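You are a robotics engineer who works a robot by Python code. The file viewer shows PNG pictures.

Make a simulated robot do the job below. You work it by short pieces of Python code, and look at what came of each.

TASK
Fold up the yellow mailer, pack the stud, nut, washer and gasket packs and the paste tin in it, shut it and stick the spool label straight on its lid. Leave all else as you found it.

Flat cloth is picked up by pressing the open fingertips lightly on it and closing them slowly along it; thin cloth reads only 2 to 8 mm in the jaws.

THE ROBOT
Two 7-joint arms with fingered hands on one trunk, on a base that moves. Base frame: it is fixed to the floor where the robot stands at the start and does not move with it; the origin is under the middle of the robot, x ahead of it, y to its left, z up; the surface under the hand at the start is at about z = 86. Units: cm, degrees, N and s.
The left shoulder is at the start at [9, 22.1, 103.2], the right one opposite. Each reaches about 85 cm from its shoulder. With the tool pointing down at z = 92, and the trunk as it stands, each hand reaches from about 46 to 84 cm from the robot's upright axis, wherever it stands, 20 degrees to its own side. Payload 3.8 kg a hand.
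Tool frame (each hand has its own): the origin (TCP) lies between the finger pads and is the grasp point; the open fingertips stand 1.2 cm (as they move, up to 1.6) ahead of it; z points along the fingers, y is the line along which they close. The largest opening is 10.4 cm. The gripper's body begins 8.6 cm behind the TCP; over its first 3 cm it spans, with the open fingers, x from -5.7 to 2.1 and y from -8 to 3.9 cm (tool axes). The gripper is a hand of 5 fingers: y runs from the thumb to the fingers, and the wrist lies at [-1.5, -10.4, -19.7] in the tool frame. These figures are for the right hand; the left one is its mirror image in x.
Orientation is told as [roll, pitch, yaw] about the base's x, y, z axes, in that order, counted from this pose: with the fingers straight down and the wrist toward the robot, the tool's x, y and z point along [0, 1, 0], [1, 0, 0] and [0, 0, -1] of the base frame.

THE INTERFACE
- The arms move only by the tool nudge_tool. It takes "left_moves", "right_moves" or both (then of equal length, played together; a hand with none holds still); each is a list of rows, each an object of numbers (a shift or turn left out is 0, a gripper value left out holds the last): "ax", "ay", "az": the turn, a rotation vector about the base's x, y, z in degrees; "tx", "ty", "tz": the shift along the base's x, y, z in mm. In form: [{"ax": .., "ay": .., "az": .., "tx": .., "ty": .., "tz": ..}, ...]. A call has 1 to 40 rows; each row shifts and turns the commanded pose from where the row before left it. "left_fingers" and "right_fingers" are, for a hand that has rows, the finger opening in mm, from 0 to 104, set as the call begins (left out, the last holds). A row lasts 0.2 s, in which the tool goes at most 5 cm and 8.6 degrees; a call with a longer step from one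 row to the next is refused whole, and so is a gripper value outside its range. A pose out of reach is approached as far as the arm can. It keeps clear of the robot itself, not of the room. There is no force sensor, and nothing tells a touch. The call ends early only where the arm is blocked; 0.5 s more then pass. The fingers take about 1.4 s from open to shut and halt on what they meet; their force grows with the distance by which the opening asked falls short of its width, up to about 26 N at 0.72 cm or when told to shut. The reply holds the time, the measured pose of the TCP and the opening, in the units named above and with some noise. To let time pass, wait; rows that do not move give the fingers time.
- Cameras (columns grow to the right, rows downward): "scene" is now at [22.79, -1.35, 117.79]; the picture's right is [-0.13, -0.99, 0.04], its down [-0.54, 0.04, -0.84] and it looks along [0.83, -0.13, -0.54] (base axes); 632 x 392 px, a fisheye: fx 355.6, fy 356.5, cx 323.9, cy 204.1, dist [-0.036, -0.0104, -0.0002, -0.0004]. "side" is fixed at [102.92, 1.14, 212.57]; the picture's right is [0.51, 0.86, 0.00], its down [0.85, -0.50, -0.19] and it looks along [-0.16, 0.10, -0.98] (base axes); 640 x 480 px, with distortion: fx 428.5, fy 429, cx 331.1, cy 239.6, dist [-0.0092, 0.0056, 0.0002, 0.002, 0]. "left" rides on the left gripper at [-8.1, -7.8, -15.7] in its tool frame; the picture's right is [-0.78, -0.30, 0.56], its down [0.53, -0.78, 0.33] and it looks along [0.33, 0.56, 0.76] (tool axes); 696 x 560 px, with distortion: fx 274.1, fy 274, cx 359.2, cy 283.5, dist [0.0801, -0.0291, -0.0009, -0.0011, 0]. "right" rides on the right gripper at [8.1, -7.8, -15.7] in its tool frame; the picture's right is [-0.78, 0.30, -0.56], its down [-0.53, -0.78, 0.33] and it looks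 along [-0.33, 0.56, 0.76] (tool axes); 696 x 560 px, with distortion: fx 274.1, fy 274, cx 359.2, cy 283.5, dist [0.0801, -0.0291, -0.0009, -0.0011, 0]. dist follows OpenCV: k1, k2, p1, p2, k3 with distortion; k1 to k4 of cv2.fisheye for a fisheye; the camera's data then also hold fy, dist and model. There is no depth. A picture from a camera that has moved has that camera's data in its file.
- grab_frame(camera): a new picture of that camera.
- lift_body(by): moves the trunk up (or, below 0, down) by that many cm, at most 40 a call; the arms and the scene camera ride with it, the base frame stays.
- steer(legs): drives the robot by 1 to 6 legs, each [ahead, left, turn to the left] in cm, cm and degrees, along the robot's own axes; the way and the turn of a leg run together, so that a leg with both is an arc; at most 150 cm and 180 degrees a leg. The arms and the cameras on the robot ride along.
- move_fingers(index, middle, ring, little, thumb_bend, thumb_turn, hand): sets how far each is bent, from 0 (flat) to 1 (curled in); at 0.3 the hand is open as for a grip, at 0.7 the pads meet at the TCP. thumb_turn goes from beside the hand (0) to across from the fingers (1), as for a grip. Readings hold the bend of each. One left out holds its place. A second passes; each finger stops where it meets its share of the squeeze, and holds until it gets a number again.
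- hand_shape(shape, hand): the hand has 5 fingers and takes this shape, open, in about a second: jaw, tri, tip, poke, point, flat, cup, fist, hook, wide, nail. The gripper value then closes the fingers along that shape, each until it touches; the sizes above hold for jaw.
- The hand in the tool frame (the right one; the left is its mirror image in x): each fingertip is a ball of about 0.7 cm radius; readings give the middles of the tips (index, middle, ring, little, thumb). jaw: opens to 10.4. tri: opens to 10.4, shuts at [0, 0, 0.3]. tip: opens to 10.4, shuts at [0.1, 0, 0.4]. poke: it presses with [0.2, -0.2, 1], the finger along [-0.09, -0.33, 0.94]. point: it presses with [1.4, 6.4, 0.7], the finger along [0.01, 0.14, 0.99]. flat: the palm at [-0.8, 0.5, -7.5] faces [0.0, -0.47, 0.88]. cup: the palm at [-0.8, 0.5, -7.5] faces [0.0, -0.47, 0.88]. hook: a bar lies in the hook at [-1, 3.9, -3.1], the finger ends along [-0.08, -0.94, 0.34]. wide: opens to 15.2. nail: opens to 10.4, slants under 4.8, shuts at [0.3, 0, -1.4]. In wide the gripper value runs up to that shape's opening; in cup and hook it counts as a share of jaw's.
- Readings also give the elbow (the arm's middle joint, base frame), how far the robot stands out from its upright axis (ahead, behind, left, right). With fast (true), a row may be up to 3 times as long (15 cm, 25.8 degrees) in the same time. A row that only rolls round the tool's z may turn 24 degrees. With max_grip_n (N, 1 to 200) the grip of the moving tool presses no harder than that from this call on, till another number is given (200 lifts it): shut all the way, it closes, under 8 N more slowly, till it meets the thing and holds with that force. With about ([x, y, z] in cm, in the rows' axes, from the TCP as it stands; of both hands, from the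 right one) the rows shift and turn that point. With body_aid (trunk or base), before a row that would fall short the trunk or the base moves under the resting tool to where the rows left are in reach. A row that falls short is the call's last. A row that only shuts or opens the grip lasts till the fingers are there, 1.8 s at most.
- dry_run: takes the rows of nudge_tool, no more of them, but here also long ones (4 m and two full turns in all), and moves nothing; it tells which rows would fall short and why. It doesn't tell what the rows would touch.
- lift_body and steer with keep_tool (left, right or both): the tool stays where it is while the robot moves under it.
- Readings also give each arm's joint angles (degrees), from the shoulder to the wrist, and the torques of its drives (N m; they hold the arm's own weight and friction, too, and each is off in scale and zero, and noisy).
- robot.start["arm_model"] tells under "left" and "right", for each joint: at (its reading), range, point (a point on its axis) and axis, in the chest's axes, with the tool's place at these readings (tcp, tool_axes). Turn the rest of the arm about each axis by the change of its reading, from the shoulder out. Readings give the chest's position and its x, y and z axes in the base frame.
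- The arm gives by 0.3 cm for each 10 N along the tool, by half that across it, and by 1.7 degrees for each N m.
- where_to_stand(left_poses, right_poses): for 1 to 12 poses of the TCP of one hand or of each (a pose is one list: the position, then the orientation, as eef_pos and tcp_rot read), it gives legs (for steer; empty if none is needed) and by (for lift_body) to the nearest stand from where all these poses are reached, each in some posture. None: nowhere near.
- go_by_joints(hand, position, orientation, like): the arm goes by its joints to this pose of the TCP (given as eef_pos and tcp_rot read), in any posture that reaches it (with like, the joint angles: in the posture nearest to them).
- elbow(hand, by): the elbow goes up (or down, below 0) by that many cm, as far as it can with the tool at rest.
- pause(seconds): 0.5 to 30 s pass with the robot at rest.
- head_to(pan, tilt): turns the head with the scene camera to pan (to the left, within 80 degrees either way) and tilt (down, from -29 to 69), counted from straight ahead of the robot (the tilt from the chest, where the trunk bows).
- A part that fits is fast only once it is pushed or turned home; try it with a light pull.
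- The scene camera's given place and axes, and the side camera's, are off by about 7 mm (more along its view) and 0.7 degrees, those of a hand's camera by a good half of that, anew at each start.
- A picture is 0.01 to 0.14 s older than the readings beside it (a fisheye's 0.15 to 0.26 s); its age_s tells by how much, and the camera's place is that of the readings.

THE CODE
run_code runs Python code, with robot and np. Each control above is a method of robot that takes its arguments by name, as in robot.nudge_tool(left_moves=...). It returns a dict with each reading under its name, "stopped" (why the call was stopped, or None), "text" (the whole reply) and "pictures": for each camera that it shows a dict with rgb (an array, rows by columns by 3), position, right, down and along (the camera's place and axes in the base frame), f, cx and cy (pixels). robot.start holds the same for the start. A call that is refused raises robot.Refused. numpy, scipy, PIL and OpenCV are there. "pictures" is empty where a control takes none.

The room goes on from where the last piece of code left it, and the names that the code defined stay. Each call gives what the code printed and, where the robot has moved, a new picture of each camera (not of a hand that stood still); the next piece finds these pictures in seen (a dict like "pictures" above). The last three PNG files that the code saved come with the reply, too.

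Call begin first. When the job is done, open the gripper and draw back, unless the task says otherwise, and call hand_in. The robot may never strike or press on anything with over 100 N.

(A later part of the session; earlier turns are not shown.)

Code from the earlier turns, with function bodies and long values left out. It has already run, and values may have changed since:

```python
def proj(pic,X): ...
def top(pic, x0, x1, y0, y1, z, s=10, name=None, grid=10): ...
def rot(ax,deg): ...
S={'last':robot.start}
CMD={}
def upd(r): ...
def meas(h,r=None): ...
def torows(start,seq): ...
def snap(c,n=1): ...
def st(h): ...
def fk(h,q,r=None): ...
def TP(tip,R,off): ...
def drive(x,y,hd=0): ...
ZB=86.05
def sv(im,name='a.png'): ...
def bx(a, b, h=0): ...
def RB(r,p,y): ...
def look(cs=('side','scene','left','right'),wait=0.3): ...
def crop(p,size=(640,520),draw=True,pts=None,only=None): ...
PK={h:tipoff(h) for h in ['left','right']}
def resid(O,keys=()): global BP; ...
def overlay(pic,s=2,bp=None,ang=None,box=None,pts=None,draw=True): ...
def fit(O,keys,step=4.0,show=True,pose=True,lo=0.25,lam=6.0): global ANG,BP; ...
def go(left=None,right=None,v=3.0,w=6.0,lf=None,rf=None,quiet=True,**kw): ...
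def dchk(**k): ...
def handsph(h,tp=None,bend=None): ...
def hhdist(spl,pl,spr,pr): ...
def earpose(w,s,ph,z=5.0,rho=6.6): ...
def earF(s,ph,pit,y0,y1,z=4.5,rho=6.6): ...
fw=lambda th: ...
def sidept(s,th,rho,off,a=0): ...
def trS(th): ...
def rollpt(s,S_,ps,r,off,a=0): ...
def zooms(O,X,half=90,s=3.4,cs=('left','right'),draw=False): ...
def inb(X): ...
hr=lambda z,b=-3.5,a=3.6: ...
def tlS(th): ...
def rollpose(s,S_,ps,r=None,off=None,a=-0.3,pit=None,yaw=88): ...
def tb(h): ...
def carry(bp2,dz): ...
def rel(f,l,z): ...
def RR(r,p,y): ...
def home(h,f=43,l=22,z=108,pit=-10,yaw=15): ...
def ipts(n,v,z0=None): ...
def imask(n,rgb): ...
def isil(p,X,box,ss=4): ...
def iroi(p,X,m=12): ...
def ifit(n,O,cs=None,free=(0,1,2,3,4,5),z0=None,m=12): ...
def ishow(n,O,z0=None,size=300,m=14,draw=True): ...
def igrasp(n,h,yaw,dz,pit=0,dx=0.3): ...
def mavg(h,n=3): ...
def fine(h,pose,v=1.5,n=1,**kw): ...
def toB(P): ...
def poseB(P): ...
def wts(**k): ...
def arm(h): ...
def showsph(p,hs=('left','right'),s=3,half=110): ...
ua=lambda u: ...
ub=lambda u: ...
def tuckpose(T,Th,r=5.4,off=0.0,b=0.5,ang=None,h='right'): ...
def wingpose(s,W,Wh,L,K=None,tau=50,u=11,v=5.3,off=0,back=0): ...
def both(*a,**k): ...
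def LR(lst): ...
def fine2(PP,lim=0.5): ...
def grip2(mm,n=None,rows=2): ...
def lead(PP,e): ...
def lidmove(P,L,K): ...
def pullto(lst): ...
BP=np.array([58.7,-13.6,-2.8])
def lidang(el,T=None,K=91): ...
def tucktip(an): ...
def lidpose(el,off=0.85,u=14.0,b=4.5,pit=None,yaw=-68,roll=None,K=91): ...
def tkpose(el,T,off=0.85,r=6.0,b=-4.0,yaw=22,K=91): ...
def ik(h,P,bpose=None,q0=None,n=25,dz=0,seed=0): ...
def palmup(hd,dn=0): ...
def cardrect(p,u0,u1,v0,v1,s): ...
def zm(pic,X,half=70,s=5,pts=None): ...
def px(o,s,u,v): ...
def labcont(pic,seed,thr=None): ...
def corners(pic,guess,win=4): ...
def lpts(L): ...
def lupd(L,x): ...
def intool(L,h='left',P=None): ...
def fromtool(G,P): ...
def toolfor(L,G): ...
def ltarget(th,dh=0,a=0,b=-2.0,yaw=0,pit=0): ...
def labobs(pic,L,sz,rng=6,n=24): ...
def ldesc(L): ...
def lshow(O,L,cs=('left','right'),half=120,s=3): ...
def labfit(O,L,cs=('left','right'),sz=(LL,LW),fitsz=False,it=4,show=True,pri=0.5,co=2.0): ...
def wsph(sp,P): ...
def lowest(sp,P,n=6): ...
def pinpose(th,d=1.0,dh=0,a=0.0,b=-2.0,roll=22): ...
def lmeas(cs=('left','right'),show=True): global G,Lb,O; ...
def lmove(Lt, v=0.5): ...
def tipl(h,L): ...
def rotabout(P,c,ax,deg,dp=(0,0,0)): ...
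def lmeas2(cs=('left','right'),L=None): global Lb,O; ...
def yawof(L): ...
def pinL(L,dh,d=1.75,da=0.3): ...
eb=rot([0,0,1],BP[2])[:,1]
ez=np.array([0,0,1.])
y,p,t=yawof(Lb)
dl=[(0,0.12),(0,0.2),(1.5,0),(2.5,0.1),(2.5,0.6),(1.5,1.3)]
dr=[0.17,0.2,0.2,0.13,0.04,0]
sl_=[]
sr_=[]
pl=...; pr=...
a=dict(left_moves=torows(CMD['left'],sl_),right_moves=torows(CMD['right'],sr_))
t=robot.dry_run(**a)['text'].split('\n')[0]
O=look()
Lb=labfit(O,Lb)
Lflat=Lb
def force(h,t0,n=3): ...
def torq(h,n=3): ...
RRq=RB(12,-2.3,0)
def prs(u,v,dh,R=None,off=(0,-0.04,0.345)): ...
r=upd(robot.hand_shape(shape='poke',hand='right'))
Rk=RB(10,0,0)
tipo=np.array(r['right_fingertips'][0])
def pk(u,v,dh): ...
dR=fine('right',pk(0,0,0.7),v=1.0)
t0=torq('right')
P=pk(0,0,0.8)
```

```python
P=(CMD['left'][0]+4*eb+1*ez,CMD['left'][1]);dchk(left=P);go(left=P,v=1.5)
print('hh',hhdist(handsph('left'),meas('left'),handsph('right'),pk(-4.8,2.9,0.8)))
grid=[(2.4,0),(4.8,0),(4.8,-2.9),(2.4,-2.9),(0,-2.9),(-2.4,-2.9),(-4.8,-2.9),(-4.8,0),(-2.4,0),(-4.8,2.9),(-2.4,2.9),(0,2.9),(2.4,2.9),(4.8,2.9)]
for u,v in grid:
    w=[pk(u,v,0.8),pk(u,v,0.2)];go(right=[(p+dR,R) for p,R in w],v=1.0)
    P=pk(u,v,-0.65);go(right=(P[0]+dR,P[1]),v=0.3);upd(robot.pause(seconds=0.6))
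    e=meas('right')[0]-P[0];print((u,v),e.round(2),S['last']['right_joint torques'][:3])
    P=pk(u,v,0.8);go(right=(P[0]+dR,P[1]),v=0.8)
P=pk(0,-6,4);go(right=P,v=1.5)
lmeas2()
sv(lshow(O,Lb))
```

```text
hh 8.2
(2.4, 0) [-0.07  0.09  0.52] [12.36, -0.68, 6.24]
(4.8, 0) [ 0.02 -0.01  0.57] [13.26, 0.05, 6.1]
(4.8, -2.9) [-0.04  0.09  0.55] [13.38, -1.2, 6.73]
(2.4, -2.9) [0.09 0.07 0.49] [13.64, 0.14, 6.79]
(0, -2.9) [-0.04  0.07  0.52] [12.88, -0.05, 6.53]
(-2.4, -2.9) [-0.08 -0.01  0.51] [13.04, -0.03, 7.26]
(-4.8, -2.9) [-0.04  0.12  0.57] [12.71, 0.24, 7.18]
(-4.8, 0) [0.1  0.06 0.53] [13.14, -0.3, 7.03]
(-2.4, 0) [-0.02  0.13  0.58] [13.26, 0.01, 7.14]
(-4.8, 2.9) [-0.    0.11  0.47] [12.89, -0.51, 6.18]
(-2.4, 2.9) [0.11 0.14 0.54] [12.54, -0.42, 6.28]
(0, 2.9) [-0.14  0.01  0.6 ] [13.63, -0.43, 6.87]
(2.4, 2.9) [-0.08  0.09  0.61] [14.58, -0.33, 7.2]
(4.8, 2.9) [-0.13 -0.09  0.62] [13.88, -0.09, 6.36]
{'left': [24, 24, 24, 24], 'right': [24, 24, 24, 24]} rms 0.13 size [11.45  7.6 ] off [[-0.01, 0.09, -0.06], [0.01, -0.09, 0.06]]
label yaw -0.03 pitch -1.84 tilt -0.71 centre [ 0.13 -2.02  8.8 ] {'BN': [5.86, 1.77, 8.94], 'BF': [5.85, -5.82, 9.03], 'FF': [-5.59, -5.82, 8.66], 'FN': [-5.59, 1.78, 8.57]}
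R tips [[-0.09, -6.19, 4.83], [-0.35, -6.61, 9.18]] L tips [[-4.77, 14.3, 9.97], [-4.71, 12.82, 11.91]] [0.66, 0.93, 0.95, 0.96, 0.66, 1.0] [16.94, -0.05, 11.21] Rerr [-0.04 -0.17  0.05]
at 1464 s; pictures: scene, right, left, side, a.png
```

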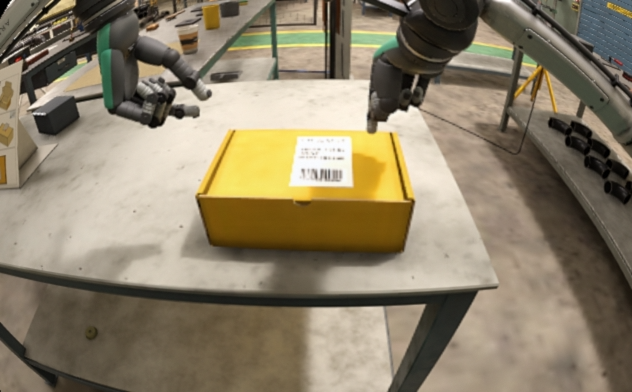

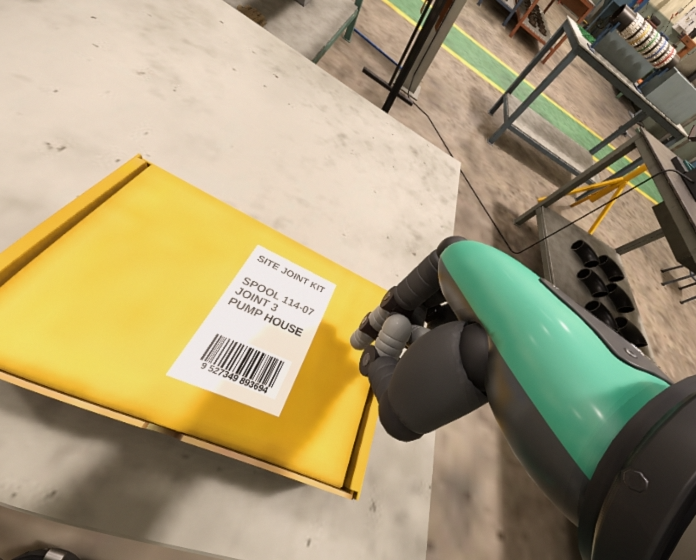

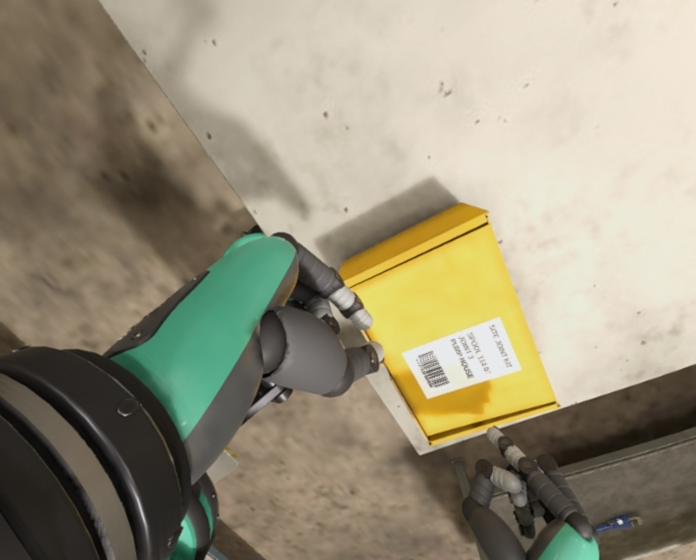

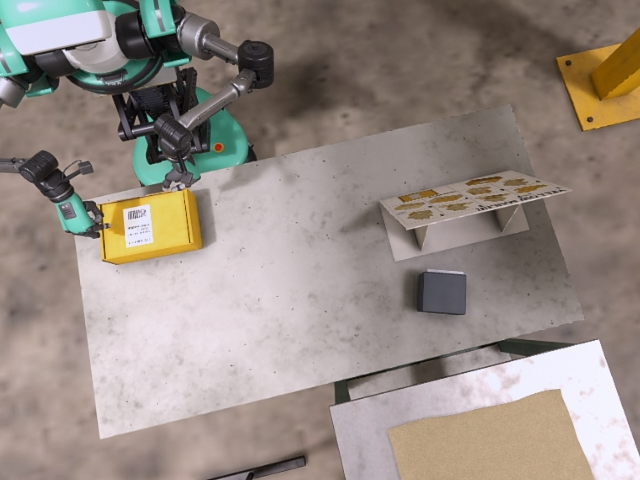

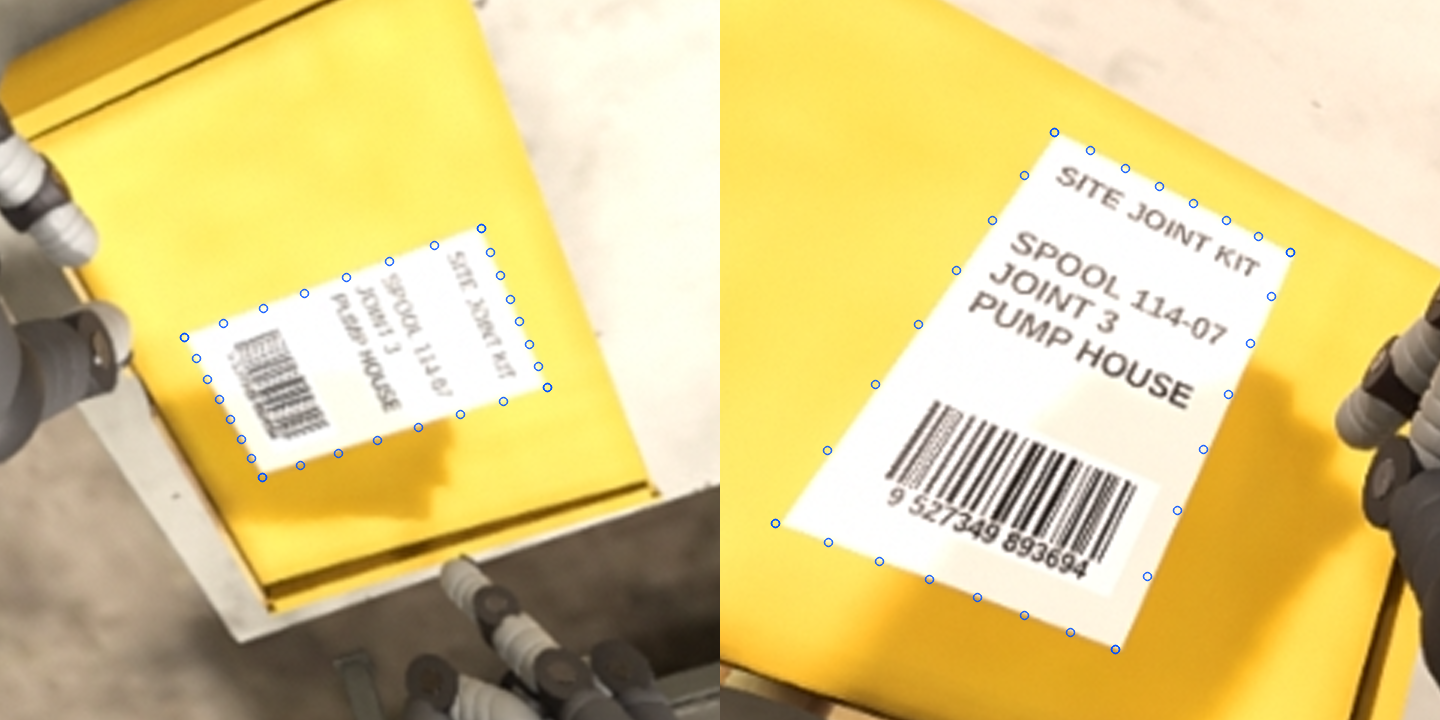

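```python
w=[pk(0,-1,2),pk(0,-1,0.3)];go(right=[(p+dR,R) for p,R in w],v=1.2)
P=pk(0,-1,-0.35);go(right=(P[0]+dR,P[1]),v=0.3);print('F',force('right',t0,1).round(1))
P=pk(0,1.0,-0.35);go(right=(P[0]+dR,P[1]),v=0.25);print('F',force('right',t0,1).round(1),(meas('right')[0]-P[0]).round(2))
P=pk(0,0.8,1.0);go(right=(P[0]+dR,P[1]),v=0.6)
go(right=pk(0,-6,4),v=1.5)
lmeas2();O=look();resid(O,[]);BP[:]=[59.07,-13.74,-1.85]
```

```text
F [-1.2 -0.1 -2. ]
F [ 0.3  0.6 -4. ] [-0.26  0.06  0.26]
{'left': [24, 24, 24, 24], 'right': [24, 24, 24, 24]} rms 0.14 size [11.45  7.6 ] off [[-0.02, 0.09, -0.03], [0.02, -0.09, 0.03]]
label yaw 0.01 pitch -1.86 tilt -0.70 centre [ 0.15 -2.04  8.77] {'BN': [5.87, 1.76, 8.91], 'BF': [5.87, -5.84, 9.0], 'FF': [-5.58, -5.85, 8.63], 'FN': [-5.58, 1.75, 8.54]}
R tips [[-0.18, -5.93, 4.85], [-0.37, -6.45, 9.2]] L tips [[-4.7, 14.26, 9.92], [-4.64, 12.78, 11.86]] [0.66, 0.93, 0.95, 0.96, 0.66, 1.0] [16.98, -0.11, 11.25] Rerr [-0.04 -0.03  0.04]
BP [ 59.11 -13.74  -2.08] {'F': 90.8, 'K': 91.0, 'L': 89.5, 'Kr': 90, 'T': 90, 'Fr': 90, 'Sr': 88.0, 'Ir': 180, 'Kl': 91.0, 'Fl': 93.5, 'Sl': 88.8, 'Il': 180, 'Wl': 92.0, 'Wr': 91.2}
BP [ 59.15 -13.74  -2.53] {'F': 90.8, 'K': 91.0, 'L': 89.5, 'Kr': 90, 'T': 90, 'Fr': 90, 'Sr': 88.0, 'Ir': 180, 'Kl': 91.0, 'Fl': 93.5, 'Sl': 88.8, 'Il': 180, 'Wl': 92.0, 'Wr': 91.2}
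at 1477 s; pictures: scene, side
```

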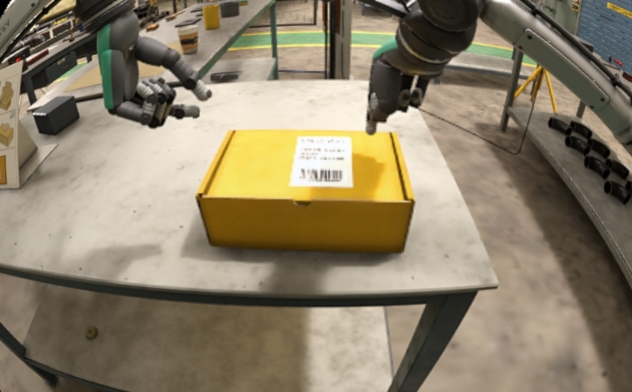

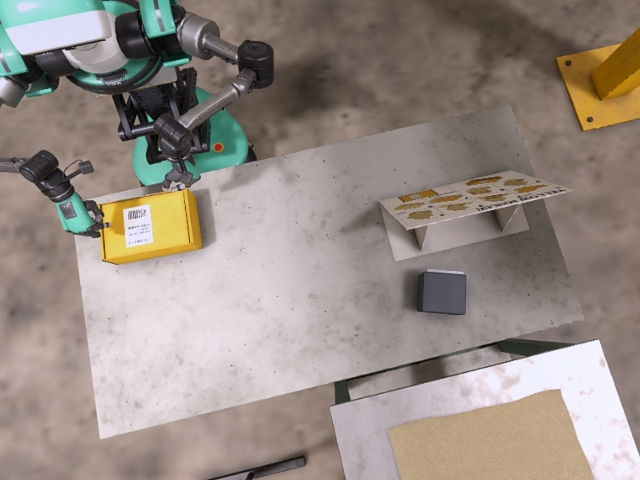

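```python
w=[pk(0,-5.4,2),pk(0,-5.4,0.3)];go(right=[(p+dR,R) for p,R in w],v=1.2)
P=pk(0,-5.4,-0.45);go(right=(P[0]+dR,P[1]),v=0.3);print('F',force('right',t0,2).round(1),(meas('right')[0]-P[0]).round(2))
P=pk(0,-3.3,-0.45);go(right=(P[0]+dR,P[1]),v=0.2);print('F',force('right',t0,2).round(1),(meas('right')[0]-P[0]).round(2))
lmeas2()
P=pk(0,-3.5,1.0);go(right=(P[0]+dR,P[1]),v=0.6)
go(right=pk(0,-6,4),v=1.5)
lmeas2()
```

```text
F [ 0.3  0.2 -4.9] [-0.11  0.05  0.33]
F [-1.   2.7 -2.6] [-0.21 -0.11  0.27]
{'left': [24, 21, 24, 24], 'right': [24, 21, 24, 24]} rms 0.12 size [11.45  7.6 ] off [[0.03, 0.04, -0.02], [-0.03, 0.0, 0.02]]
label yaw -0.07 pitch -1.85 tilt -0.53 centre [ 0.12 -1.16  8.79] {'BN': [5.84, 2.63, 8.94], 'BF': [5.83, -4.97, 9.01], 'FF': [-5.61, -4.96, 8.64], 'FN': [-5.6, 2.64, 8.57]}
R tips [[-0.41, -4.11, 0.78], [-0.55, -4.63, 5.08]] L tips [[-4.66, 13.54, 9.96], [-4.61, 12.07, 11.91]] [0.66, 0.93, 0.95, 0.96, 0.66, 1.0] [15.55, -0.99, 9.95] Rerr [-0.05 -0.19  0.16]
{'left': [24, 24, 24, 24], 'right': [24, 24, 24, 24]} rms 0.14 size [11.45  7.6 ] off [[-0.01, 0.02, -0.03], [0.01, -0.02, 0.03]]
label yaw -0.19 pitch -1.82 tilt -0.66 centre [ 0.12 -1.18  8.85] {'BN': [5.86, 2.6, 8.99], 'BF': [5.83, -5.0, 9.08], 'FF': [-5.61, -4.96, 8.72], 'FN': [-5.59, 2.64, 8.63]}
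R tips [[0.02, -6.94, 4.68], [-0.27, -7.38, 9.04]] L tips [[-4.63, 13.43, 9.81], [-4.57, 11.95, 11.75]] [0.66, 0.93, 0.95, 0.96, 0.66, 1.0] [17.09, -0.23, 11.07] Rerr [ 0.02 -0.11 -0.02]
at 1493 s; pictures: scene, side
```

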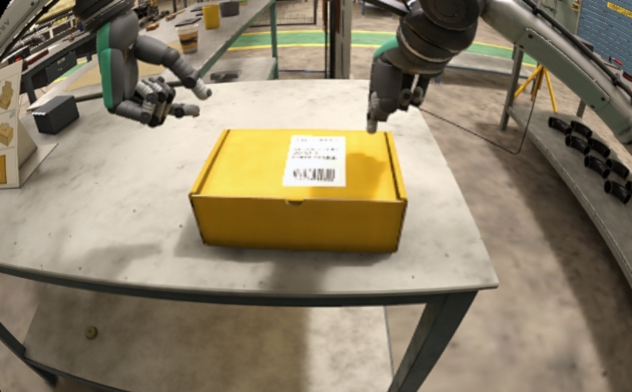

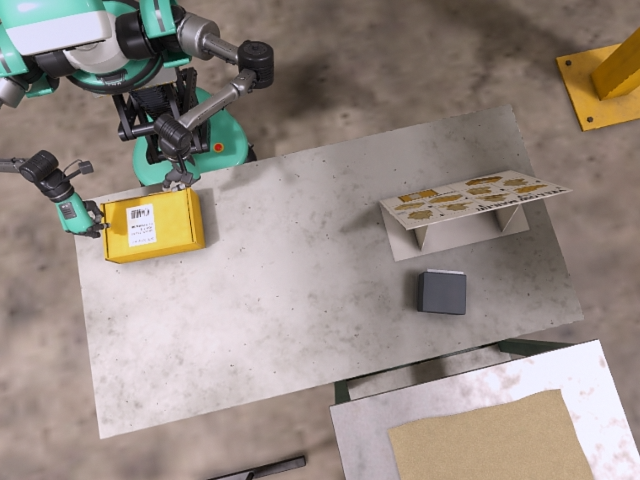

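```python
BP[1]+=0.85
O=look();resid(O,[])
fit({c:O[c] for c in ('left','right')},[],show=True)
Lb=labfit(O,Lb);ldesc(Lb)
sv(np.hstack([crop(O[c],pts=lpts(Lb)) for c in ('left','right')]))
```

```text
BP [ 59.22 -12.89  -2.15] {'F': 90.8, 'K': 91.0, 'L': 89.5, 'Kr': 90, 'T': 90, 'Fr': 90, 'Sr': 88.0, 'Ir': 180, 'Kl': 91.0, 'Fl': 93.5, 'Sl': 88.8, 'Il': 180, 'Wl': 92.0, 'Wr': 91.2}
BP [ 59.07 -12.83  -2.37] {'F': 90.8, 'K': 91.0, 'L': 89.5, 'Kr': 90, 'T': 90, 'Fr': 90, 'Sr': 88.0, 'Ir': 180, 'Kl': 91.0, 'Fl': 93.5, 'Sl': 88.8, 'Il': 180, 'Wl': 92.0, 'Wr': 91.2}
BP [ 59.07 -12.82  -2.45] {'F': 90.8, 'K': 91.0, 'L': 89.5, 'Kr': 90, 'T': 90, 'Fr': 90, 'Sr': 88.0, 'Ir': 180, 'Kl': 91.0, 'Fl': 93.5, 'Sl': 88.8, 'Il': 180, 'Wl': 92.0, 'Wr': 91.2}
{'left': [24, 24, 24, 24], 'right': [24, 24, 24, 24]} rms 0.14 size [11.45  7.6 ] off [[-0.01, 0.03, -0.03], [0.01, -0.03, 0.03]]
label yaw 0.41 pitch -1.82 tilt -0.67 centre [ 0.17 -2.11  8.86] {'BN': [5.87, 1.73, 8.99], 'BF': [5.92, -5.87, 9.08], 'FF': [-5.52, -5.95, 8.72], 'FN': [-5.58, 1.65, 8.63]}
at 1493 s; pictures: scene, side, a.png
```

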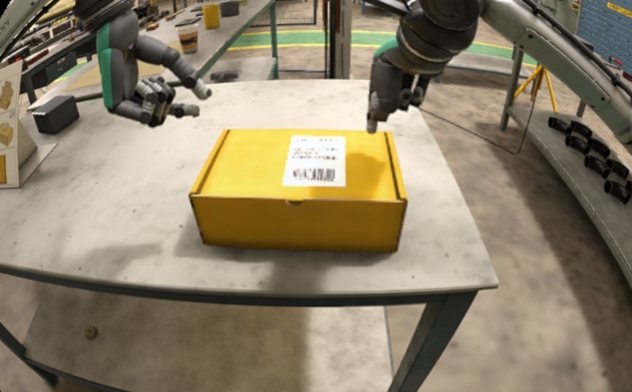

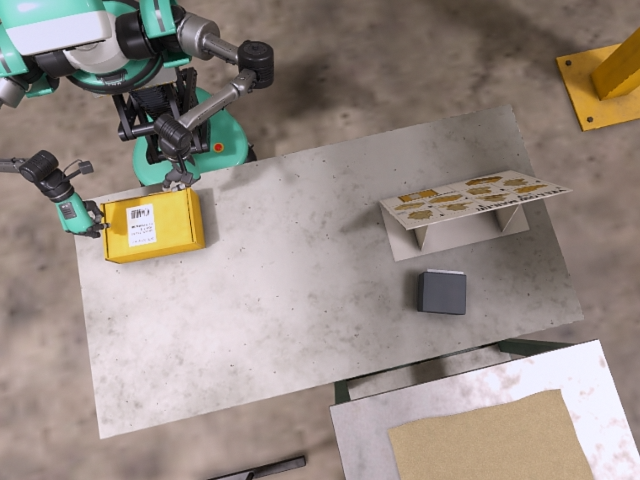

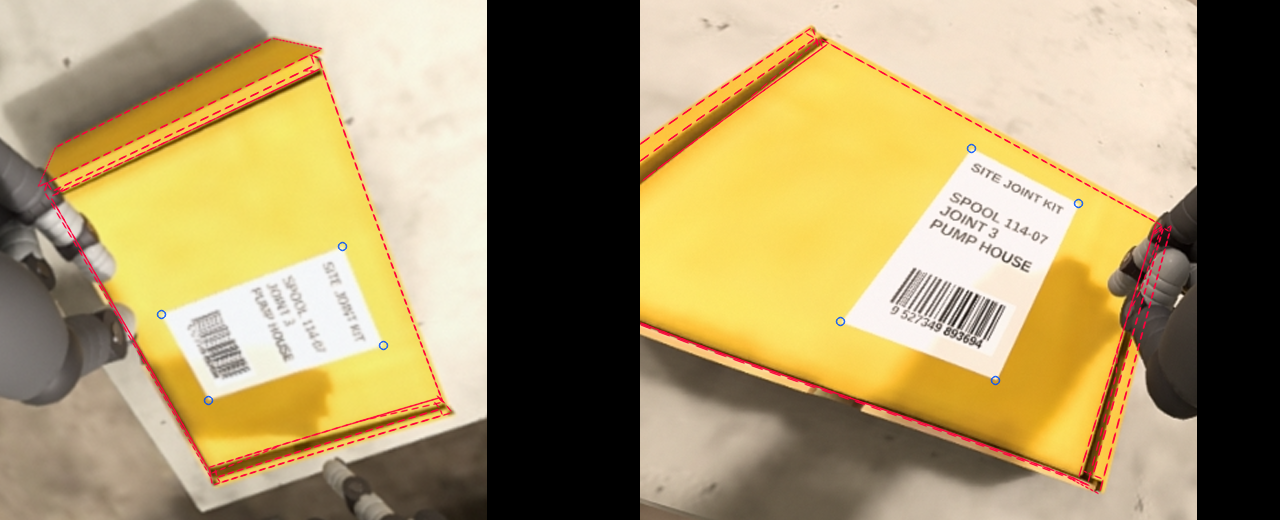

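```python
PLh=(np.array([54,12,118.]),palmup(-30,15));PRh=home('right',f=44,l=24,z=118,pit=-25)
w=[(CMD['left'][0]+6*ez+3*eb,CMD['left'][1]),PLh];dchk(left=w);dchk(right=[(CMD['right'][0]+8*ez,CMD['right'][1]),PRh])
go(right=[(CMD['right'][0]+8*ez,CMD['right'][1]),PRh]);go(left=w)
for h in ('left','right'): upd(robot.hand_shape(shape='jaw',hand=h))
r=upd(robot.nudge_tool(left_moves=[{'tx':0}],right_moves=[{'tx':0}],left_fingers=100,right_fingers=100,max_grip_n=200))
drive(-12,-12,0)
upd(robot.pause(seconds=5))
A=snap('side',4);Sn=snap('scene',4)
s0=robot.start['pictures']['side']['rgb']
sv(np.hstack([s0,A['rgb']]),'a.png')
u=proj(Sn,bx(0,0,5))[0].astype(int)
t1=top(A,46,72,-30,4,ZB+8.7,s=20,grid=0)
t2=overlay(Sn,4,box=(u[0]-100,u[1]-65,u[0]+100,u[1]+65),draw=False)
sv(np.hstack([t1[:520],t2[:520]]),'b.png')
print(S['last']['left_opening'],S['last']['right_opening'],meas('left')[0],meas('right')[0])
```

```text
base [-12.19 -12.11   0.3 ] [56.6, 38.2, 55.8, 57.8]
9.81 9.38 [ 41.67  15.7  117.95] [ 31.9  -35.94 117.95]
at 1510 s; pictures: scene, right, left, side, a.png, b.png
```

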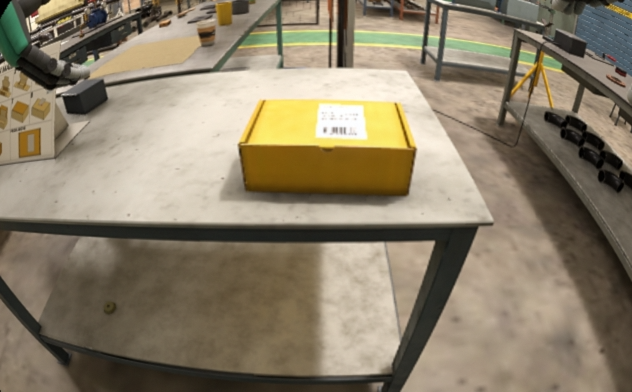

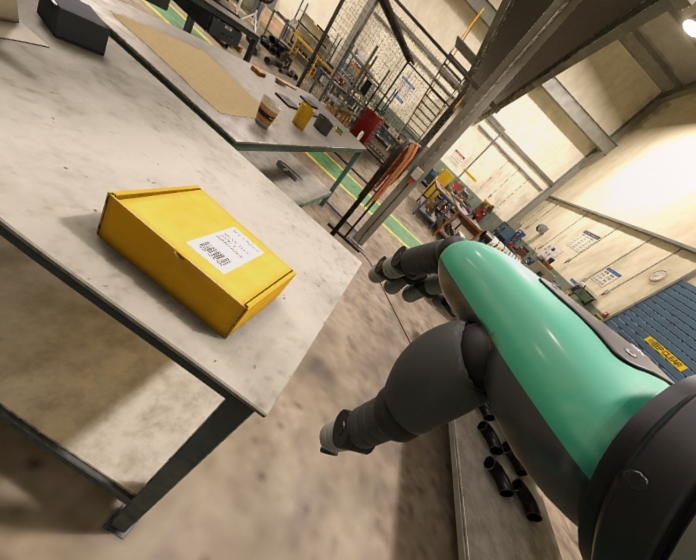

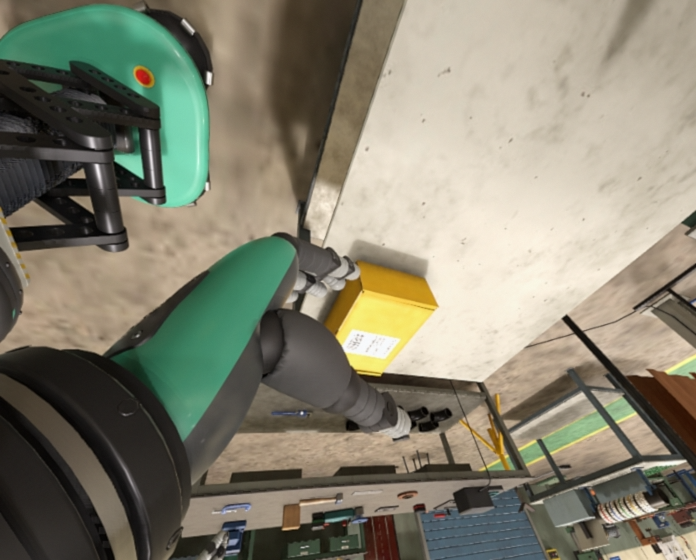

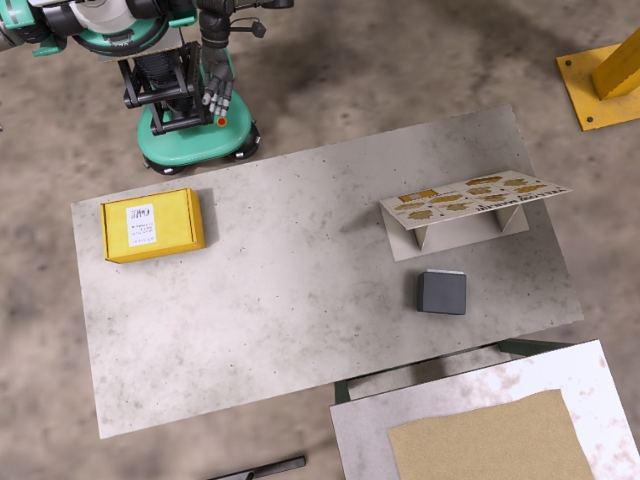

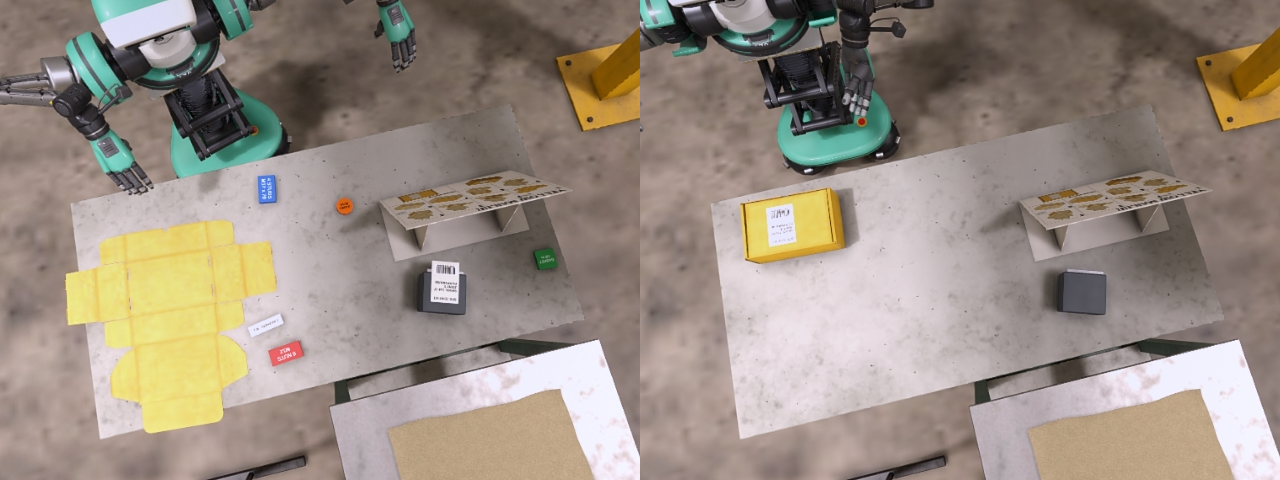

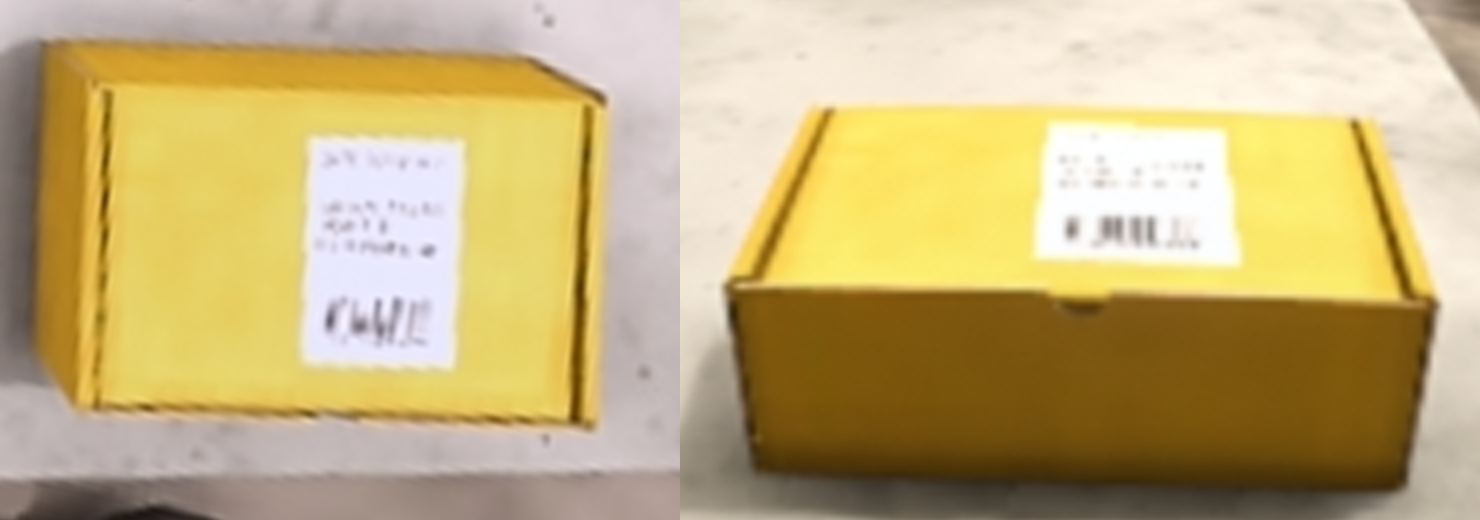

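Request:
hand_in()

```text
Handed in.
```

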